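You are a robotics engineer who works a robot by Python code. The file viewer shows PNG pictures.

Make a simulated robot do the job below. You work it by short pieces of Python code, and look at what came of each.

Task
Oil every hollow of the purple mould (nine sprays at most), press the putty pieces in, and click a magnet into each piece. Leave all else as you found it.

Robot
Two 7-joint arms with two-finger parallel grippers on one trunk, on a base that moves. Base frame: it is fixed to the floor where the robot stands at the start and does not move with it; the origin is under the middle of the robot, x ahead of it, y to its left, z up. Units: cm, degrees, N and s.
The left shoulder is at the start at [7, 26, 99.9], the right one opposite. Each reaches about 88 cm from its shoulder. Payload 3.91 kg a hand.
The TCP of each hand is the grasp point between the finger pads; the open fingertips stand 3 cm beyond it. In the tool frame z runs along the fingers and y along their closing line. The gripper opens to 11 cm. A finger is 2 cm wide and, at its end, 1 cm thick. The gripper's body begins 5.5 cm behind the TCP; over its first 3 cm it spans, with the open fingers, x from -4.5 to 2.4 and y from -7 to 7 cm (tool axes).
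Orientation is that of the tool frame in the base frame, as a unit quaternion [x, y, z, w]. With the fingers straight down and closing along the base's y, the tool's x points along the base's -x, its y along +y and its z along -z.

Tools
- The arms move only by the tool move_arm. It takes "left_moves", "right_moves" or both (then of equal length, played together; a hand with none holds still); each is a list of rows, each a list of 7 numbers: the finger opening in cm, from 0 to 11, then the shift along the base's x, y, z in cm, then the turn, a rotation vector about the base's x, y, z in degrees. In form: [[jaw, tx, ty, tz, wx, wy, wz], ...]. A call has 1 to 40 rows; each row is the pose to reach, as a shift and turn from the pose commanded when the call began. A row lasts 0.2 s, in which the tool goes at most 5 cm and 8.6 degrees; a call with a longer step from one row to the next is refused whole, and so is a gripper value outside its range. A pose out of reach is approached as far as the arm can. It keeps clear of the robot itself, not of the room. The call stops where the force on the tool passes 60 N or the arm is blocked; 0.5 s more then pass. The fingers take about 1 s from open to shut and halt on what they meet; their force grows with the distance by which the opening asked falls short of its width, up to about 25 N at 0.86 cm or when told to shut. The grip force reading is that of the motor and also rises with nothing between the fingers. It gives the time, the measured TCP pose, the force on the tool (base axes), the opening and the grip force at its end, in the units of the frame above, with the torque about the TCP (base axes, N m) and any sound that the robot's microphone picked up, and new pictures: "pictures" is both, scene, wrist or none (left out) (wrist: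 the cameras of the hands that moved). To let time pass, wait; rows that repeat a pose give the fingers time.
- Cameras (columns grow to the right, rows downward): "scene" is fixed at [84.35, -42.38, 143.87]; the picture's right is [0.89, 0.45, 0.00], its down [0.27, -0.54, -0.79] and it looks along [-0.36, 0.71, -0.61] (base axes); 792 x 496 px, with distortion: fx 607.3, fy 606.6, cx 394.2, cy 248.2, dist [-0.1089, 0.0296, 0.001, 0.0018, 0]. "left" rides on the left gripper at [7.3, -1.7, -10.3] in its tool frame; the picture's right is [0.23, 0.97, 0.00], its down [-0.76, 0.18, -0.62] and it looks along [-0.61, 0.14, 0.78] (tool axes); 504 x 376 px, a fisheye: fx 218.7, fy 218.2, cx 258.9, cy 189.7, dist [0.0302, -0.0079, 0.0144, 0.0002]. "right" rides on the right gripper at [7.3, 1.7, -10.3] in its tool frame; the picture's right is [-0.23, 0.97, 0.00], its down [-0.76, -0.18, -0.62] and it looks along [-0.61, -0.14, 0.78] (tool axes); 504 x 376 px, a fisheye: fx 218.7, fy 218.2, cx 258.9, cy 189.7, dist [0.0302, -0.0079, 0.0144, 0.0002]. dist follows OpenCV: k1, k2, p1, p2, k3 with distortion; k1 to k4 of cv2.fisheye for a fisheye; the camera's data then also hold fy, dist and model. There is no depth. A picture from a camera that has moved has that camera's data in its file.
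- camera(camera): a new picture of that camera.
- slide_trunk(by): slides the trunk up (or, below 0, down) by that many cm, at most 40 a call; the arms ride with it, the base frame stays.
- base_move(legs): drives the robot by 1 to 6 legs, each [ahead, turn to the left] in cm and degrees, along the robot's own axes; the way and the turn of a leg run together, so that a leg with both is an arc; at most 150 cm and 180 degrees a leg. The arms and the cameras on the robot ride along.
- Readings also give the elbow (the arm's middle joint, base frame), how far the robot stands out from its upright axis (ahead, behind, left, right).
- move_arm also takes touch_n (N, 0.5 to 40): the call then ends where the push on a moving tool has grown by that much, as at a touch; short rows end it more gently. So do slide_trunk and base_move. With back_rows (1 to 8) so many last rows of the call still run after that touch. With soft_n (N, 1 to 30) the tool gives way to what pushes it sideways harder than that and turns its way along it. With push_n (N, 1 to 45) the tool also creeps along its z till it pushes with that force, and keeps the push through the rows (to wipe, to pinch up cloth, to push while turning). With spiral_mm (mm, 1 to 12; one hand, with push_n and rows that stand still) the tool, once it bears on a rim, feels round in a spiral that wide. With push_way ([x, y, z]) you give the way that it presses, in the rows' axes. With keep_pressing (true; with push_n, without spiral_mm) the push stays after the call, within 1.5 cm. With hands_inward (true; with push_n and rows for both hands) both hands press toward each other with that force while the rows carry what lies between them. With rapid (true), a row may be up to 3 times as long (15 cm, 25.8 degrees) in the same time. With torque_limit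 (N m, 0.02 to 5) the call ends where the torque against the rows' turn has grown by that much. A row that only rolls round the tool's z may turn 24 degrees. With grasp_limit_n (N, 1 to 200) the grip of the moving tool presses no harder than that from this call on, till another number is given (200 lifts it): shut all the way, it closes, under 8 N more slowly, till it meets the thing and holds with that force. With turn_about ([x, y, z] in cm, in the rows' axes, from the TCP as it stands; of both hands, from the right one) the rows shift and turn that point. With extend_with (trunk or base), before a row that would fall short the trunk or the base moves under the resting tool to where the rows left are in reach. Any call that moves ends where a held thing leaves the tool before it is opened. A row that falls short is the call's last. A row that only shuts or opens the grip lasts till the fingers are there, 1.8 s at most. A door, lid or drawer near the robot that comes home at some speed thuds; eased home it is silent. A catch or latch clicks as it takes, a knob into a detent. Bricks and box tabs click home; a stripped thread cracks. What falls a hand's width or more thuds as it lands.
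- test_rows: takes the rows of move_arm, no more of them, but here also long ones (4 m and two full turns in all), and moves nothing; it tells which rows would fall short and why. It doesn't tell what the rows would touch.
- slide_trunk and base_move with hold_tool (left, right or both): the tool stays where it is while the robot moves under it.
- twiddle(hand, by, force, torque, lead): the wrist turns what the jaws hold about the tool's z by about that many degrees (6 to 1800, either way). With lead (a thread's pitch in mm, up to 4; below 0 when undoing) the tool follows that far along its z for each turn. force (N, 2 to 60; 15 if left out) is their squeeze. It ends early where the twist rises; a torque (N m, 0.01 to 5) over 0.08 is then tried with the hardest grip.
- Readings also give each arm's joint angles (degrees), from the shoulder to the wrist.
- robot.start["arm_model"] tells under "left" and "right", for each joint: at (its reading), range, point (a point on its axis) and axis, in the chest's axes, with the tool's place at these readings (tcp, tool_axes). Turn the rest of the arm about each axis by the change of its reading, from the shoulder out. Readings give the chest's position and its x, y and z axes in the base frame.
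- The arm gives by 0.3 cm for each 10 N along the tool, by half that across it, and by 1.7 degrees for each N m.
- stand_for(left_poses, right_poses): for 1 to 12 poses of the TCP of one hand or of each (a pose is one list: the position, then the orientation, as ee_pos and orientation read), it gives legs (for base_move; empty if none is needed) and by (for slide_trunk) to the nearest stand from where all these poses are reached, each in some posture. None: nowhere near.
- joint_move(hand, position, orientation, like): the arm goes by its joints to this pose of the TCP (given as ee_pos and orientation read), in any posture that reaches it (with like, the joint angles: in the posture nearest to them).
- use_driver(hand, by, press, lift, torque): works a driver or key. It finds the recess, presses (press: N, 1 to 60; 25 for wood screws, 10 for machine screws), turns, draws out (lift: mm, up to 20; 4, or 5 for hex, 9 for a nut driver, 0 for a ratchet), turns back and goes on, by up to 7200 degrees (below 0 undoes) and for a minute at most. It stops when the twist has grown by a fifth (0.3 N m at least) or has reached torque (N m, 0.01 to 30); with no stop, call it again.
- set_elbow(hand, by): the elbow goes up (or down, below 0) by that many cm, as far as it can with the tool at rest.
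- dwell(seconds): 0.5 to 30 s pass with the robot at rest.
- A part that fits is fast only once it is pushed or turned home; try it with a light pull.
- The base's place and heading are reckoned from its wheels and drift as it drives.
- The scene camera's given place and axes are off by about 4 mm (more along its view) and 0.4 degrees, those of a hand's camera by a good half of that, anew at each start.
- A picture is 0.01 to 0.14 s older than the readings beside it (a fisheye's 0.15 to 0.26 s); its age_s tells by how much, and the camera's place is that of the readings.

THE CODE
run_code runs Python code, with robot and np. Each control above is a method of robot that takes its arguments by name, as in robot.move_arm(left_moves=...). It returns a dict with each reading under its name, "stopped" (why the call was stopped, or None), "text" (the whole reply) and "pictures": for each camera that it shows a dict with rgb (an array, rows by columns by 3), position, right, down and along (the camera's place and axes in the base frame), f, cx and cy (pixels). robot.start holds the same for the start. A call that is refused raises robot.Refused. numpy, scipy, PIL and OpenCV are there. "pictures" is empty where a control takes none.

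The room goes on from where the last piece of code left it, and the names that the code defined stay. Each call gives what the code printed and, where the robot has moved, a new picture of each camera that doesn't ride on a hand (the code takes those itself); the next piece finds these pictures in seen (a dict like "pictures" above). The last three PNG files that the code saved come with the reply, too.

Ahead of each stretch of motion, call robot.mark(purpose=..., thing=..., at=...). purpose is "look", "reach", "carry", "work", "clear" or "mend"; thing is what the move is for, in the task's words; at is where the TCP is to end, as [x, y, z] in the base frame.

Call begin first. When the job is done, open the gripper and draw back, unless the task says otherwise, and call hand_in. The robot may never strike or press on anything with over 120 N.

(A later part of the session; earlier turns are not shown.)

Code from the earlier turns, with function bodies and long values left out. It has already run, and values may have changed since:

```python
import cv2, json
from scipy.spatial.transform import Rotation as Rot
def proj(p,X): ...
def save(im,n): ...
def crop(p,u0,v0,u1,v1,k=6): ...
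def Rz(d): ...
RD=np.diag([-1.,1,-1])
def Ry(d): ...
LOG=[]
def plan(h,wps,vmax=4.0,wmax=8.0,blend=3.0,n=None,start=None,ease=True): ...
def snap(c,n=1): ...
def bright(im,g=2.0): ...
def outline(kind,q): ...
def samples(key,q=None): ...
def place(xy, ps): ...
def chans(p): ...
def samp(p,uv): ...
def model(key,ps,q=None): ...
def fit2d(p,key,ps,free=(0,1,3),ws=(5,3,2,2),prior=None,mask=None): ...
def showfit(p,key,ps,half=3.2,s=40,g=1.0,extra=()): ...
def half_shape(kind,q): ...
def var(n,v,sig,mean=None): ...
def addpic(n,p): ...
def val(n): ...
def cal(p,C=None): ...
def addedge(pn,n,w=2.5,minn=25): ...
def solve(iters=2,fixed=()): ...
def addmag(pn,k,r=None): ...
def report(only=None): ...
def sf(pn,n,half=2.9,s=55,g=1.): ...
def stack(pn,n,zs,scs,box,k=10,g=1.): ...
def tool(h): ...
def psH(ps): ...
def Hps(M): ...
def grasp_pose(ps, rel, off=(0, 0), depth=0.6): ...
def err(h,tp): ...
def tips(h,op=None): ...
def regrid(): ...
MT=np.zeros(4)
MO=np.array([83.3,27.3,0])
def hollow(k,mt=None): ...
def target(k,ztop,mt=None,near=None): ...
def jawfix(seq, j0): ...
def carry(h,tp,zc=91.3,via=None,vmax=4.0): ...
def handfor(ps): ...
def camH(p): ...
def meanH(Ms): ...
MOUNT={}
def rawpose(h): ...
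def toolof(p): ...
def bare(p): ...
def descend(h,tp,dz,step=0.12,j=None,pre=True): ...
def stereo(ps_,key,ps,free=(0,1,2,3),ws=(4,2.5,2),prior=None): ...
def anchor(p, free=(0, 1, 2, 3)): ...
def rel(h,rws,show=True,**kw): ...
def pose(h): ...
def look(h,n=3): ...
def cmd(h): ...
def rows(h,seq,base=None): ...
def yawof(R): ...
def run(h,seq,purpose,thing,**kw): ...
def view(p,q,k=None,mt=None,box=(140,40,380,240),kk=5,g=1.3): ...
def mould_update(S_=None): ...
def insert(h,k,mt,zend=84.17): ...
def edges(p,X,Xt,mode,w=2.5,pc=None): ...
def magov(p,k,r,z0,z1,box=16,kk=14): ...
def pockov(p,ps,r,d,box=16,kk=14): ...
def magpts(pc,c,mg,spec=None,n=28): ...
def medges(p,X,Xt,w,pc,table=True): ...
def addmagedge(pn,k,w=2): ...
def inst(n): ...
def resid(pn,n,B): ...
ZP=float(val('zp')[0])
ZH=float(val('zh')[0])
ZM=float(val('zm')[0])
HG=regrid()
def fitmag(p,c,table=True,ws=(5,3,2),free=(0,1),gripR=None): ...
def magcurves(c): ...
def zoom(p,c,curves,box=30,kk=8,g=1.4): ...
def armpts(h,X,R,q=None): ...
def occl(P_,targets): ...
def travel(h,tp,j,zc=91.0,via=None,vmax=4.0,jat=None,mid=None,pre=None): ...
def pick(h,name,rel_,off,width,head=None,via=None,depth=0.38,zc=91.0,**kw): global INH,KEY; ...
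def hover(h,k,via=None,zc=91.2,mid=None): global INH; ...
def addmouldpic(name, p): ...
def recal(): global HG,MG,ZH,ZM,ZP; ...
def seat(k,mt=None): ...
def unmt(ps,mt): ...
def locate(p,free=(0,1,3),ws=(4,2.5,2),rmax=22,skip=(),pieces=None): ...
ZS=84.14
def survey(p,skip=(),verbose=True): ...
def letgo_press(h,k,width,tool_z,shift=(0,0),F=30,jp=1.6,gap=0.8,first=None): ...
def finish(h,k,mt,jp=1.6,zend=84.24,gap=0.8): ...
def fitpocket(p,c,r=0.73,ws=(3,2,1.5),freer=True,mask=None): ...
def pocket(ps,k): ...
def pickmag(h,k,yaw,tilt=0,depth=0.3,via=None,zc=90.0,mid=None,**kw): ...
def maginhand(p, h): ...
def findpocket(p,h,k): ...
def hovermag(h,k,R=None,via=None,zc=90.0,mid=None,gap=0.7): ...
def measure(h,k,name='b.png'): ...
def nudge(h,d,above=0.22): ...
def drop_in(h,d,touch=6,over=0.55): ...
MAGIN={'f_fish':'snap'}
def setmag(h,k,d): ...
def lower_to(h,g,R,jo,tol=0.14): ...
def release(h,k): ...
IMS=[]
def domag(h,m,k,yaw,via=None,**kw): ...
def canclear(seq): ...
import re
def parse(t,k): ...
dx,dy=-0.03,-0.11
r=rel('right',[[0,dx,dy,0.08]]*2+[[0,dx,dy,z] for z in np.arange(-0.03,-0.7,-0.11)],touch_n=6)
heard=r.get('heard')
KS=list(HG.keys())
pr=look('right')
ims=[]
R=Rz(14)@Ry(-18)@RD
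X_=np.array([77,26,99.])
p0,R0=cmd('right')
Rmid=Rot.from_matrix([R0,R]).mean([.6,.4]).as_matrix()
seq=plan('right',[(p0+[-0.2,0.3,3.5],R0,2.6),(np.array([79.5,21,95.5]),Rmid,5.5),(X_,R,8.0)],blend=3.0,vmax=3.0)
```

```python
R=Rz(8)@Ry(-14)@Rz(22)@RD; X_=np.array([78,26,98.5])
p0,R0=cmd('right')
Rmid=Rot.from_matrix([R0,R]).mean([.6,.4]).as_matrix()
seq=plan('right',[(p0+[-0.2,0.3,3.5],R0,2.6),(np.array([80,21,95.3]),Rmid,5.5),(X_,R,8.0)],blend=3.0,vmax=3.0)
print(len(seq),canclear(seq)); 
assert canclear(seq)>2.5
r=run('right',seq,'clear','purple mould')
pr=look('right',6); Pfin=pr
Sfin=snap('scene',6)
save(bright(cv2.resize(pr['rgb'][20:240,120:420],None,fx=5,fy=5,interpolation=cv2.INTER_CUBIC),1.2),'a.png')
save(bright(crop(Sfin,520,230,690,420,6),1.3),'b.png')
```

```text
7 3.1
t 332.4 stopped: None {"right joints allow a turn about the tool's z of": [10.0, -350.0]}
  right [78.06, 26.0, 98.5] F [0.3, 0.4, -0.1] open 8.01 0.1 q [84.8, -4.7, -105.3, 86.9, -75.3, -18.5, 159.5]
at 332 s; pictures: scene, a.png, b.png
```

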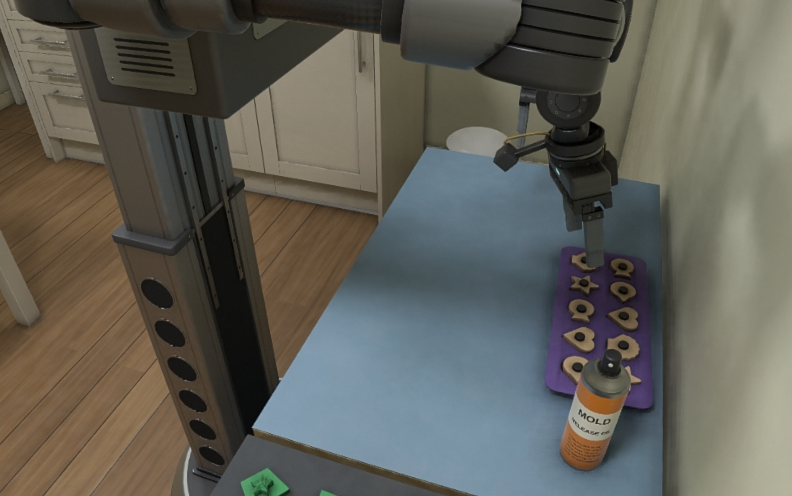

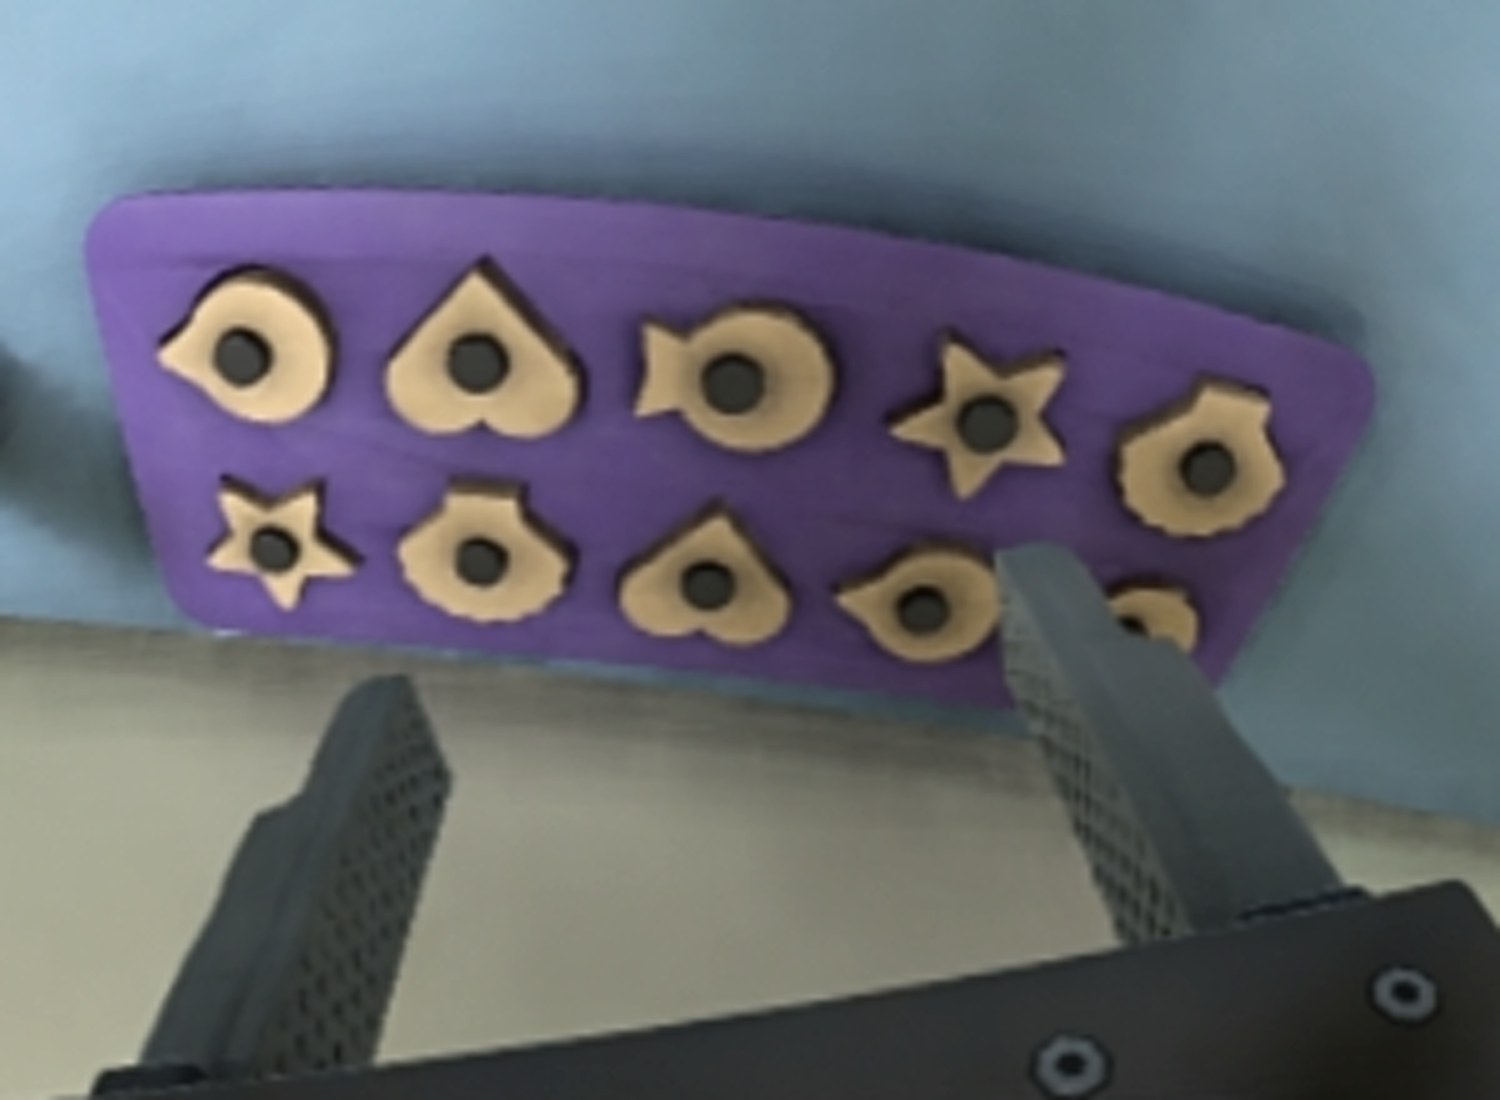

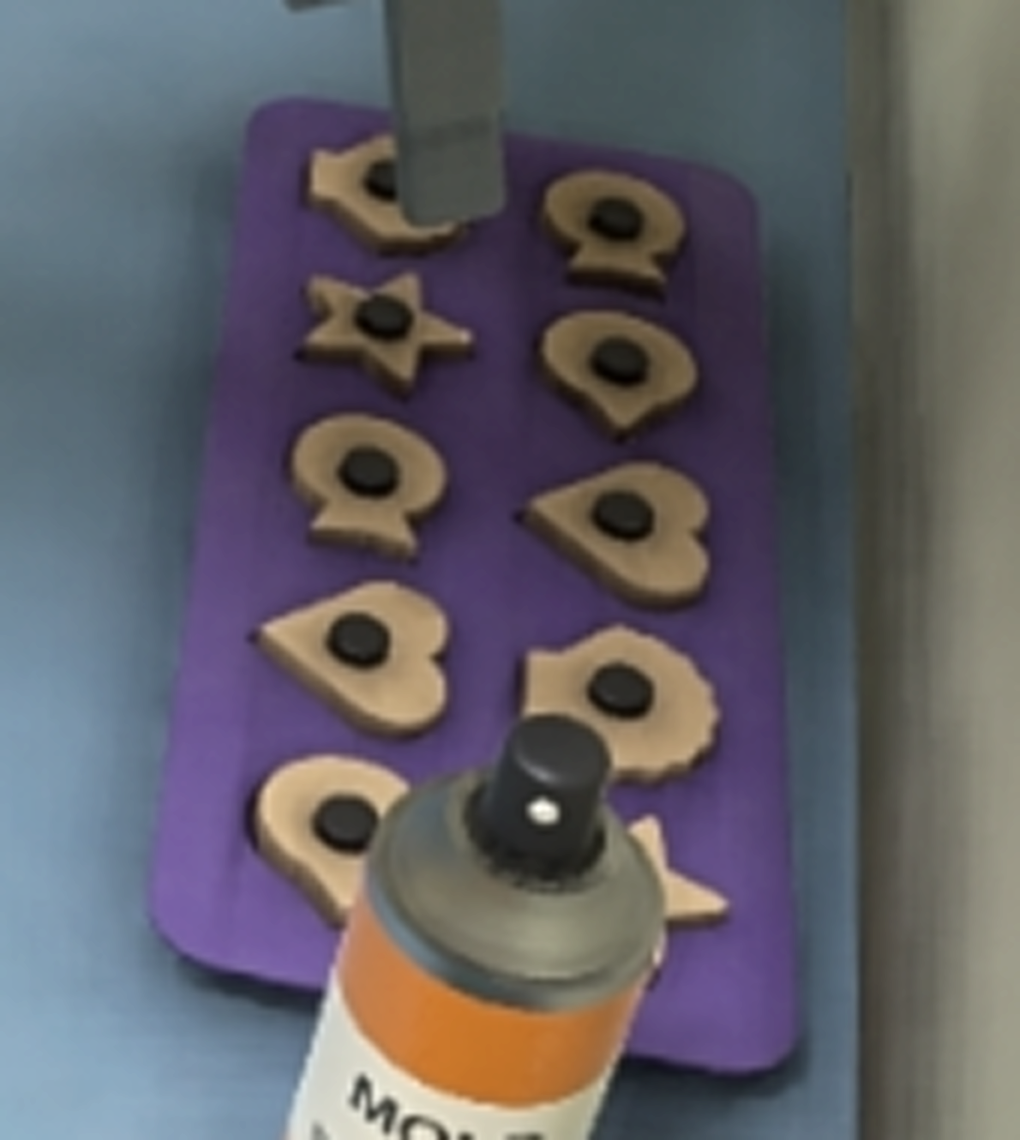

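```python
S0=robot.start['pictures']['scene']['rgb']
save(np.hstack([S0,Sfin['rgb']]),'c.png')
```

```text
at 332 s; pictures: c.png
```

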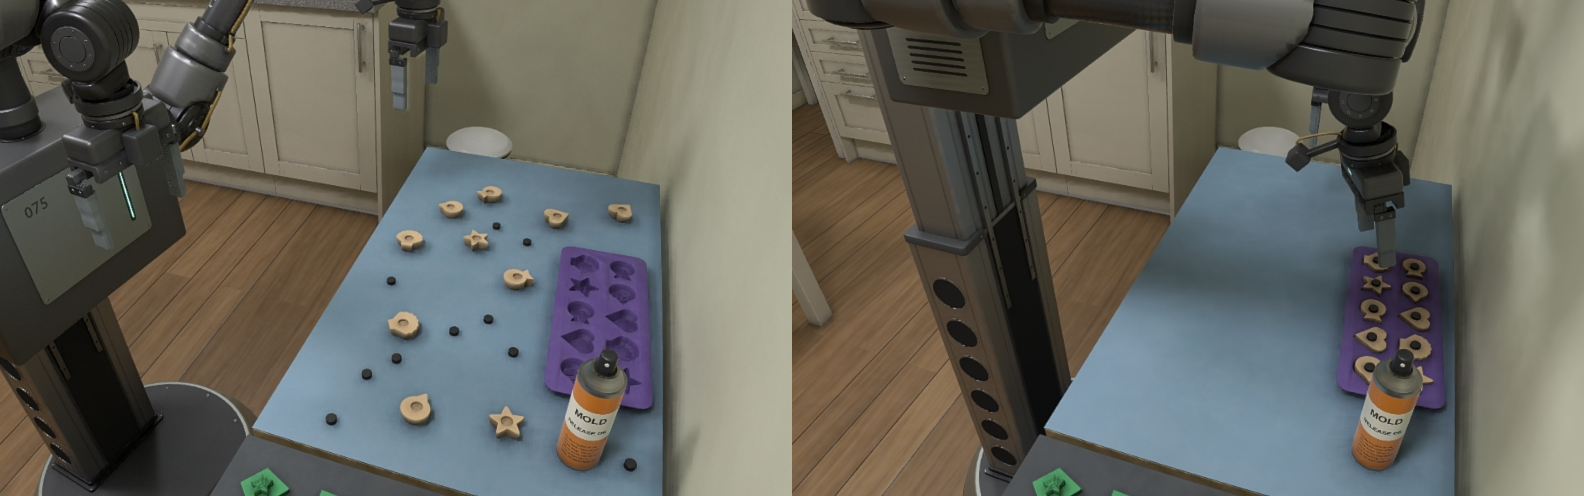

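```python
mt,ks,e=locate(Pfin,(0,1,2,3),pieces=True,rmax=40); print(mt-MT,ks,e)
q=dict(Pfin); d=mt-MT; Z=Rz(-d[3])
q['position']=Z@(Pfin['position']-MO-mt[:3])+MO+MT[:3]
for a in ('right','down','along'): q[a]=Z@Pfin[a]
for k in KS:
    t=target(k,ZS,np.zeros(4)); t=np.r_[Rz(MT[3])@(t[:3]-MO)+MO+MT[:3],t[3]+MT[3]]
    ps,n,e=stereo([q,Sfin],'p_'+k[2:],t,ws=(2.5,2))
    c=pocket(ps,k)
    m1=fitmag(q,c+[0,0,0.02]); m2=fitmag(Sfin,c+[0,0,0.02])
    print(k,'piece off',(ps-t).round(2),n,e,'| magnet off',(m1[0]-c)[:2].round(2),m1[1:],(m2[0]-c)[:2].round(2),m2[1:])
```

```text
[-0.09 -0.22 -0.01  0.  ] {'n_shell': 59, 'f_berry': 56, 'n_star': 55, 'f_heart': 65, 'n_fish': 62, 'f_shell': 59, 'n_heart': 65, 'f_star': 48, 'n_berry': 56} 0.12
f_fish piece off [-0.05  0.06  0.    1.31] [22, 62] 0.09 | magnet off [0. 0.] (0, 9) [0. 0.] (0, 9)
n_shell piece off [ 0.02  0.11 -0.02  0.4 ] [59, 37] 0.18 | magnet off [0. 0.] (0, 9) [0. 0.] (0, 9)
f_berry piece off [ 0.04 -0.    0.    1.79] [56, 56] 0.12 | magnet off [0. 0.] (0, 9) [0. 0.] (0, 9)
n_star piece off [ 0.04  0.12  0.02 -0.21] [55, 53] 0.1 | magnet off [0. 0.] (0, 9) [0. 0.] (0, 9)
f_heart piece off [ 0.08  0.07 -0.   -0.94] [65, 65] 0.09 | magnet off [0. 0.] (0, 9) [0. 0.] (0, 9)
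n_fish piece off [-0.01 -0.03  0.   -0.29] [62, 62] 0.09 | magnet off [0. 0.] (0, 9) [0. 0.] (0, 9)
f_shell piece off [-0.   -0.11  0.01 -1.75] [59, 53] 0.17 | magnet off [0. 0.] (0, 9) [0. 0.] (0, 9)
n_heart piece off [ 0.06 -0.03  0.    1.05] [65, 65] 0.14 | magnet off [0. 0.] (0, 9) [0. 0.] (0, 9)
f_star piece off [ 0.01 -0.01  0.02 -0.26] [47, 19] 0.1 | magnet off [0. 0.] (0, 9) [0. 0.] (0, 9)
n_berry piece off [0.06 0.07 0.   1.55] [56, 39] 0.17 | magnet off [0. 0.] (0, 9) [0. 0.] (0, 9)
at 332 s; pictures: none, as the robot has not moved
```

```python
print('ZP',ZP,'ZH',ZH,'ZS',ZS,'ZM',ZM)
for l_ in LOG:
    t=l_ if isinstance(l_,str) else l_.get('text','')
    tm=re.search(r'time: ([\d.]+)',t); hd=re.search(r'heard: (.*)',t)
    out=[]
    for h in('left','right'):
        F=parse(t,h+'_wrist_force')
        if F and np.linalg.norm(F)>9: out.append((h,F,parse(t,h+'_ee_pos'),re.search(h+r'_opening: ([\d.-]+)',t).group(1)))
    if hd or out: print(tm.group(1) if tm else None,hd.group(1) if hd else '',out)
```

```text
ZP 83.86000803059716 ZH 83.66965529500926 ZS 84.14 ZM 82.50861256205698
30.6 click []
34.8 click []
39.2 click []
43.4 click []
48.4 click []
62.2  [('right', [-5.1, -6.0, 29.6], [87.29, 22.28, 86.58], '4.19')]
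78.2  [('right', [-7.4, -7.1, 36.5], [87.02, 22.24, 87.09], '1.62')]
88.7  [('right', [-3.9, -5.7, 28.5], [88.45, 16.85, 86.75], '3.83')]
89.6  [('right', [-3.5, -5.0, 7.3], [88.47, 16.85, 86.75], '3.83')]
97.3  [('right', [-0.5, -2.2, 29.1], [88.4, 16.65, 87.01], '1.06')]
114.2  [('right', [-2.8, -5.1, 32.0], [82.59, 15.65, 86.97], '1.59')]
144.0  [('left', [-1.9, 2.3, 28.6], [81.46, 21.18, 87.04], '1.65')]
160.2  [('left', [-3.0, 2.0, 29.4], [86.39, 27.76, 87.2], '1.62')]
173.9  [('left', [-1.9, 1.3, 29.2], [84.01, 39.58, 87.08], '1.56')]
187.6  [('left', [-4.2, 3.6, 29.5], [85.02, 33.71, 87.12], '1.65')]
199.0  [('left', [-3.1, 4.9, 31.2], [79.3, 32.89, 87.22], '1.01')]
212.8  [('left', [-2.9, 1.4, 28.9], [80.39, 27.21, 87.04], '1.56')]
226.7  [('left', [-4.4, 3.4, 28.9], [78.46, 38.29, 87.06], '1.64')]
234.6 snap []
235.4  [('left', [1.7, 1.0, 12.0], [83.82, 39.36, 87.21], '1.3')]
246.0 snap []
249.2  [('left', [-4.7, 3.5, 31.2], [85.27, 33.34, 87.13], '1.87')]
259.3 snap []
268.7 snap []
277.5 snap []
286.3 snap []
297.3 snap []
306.8 snap []
318.1 snap []
330.0 snap []
at 332 s; pictures: none, as the robot has not moved
```

Request:
hand_in()

```text
Handed in.
```

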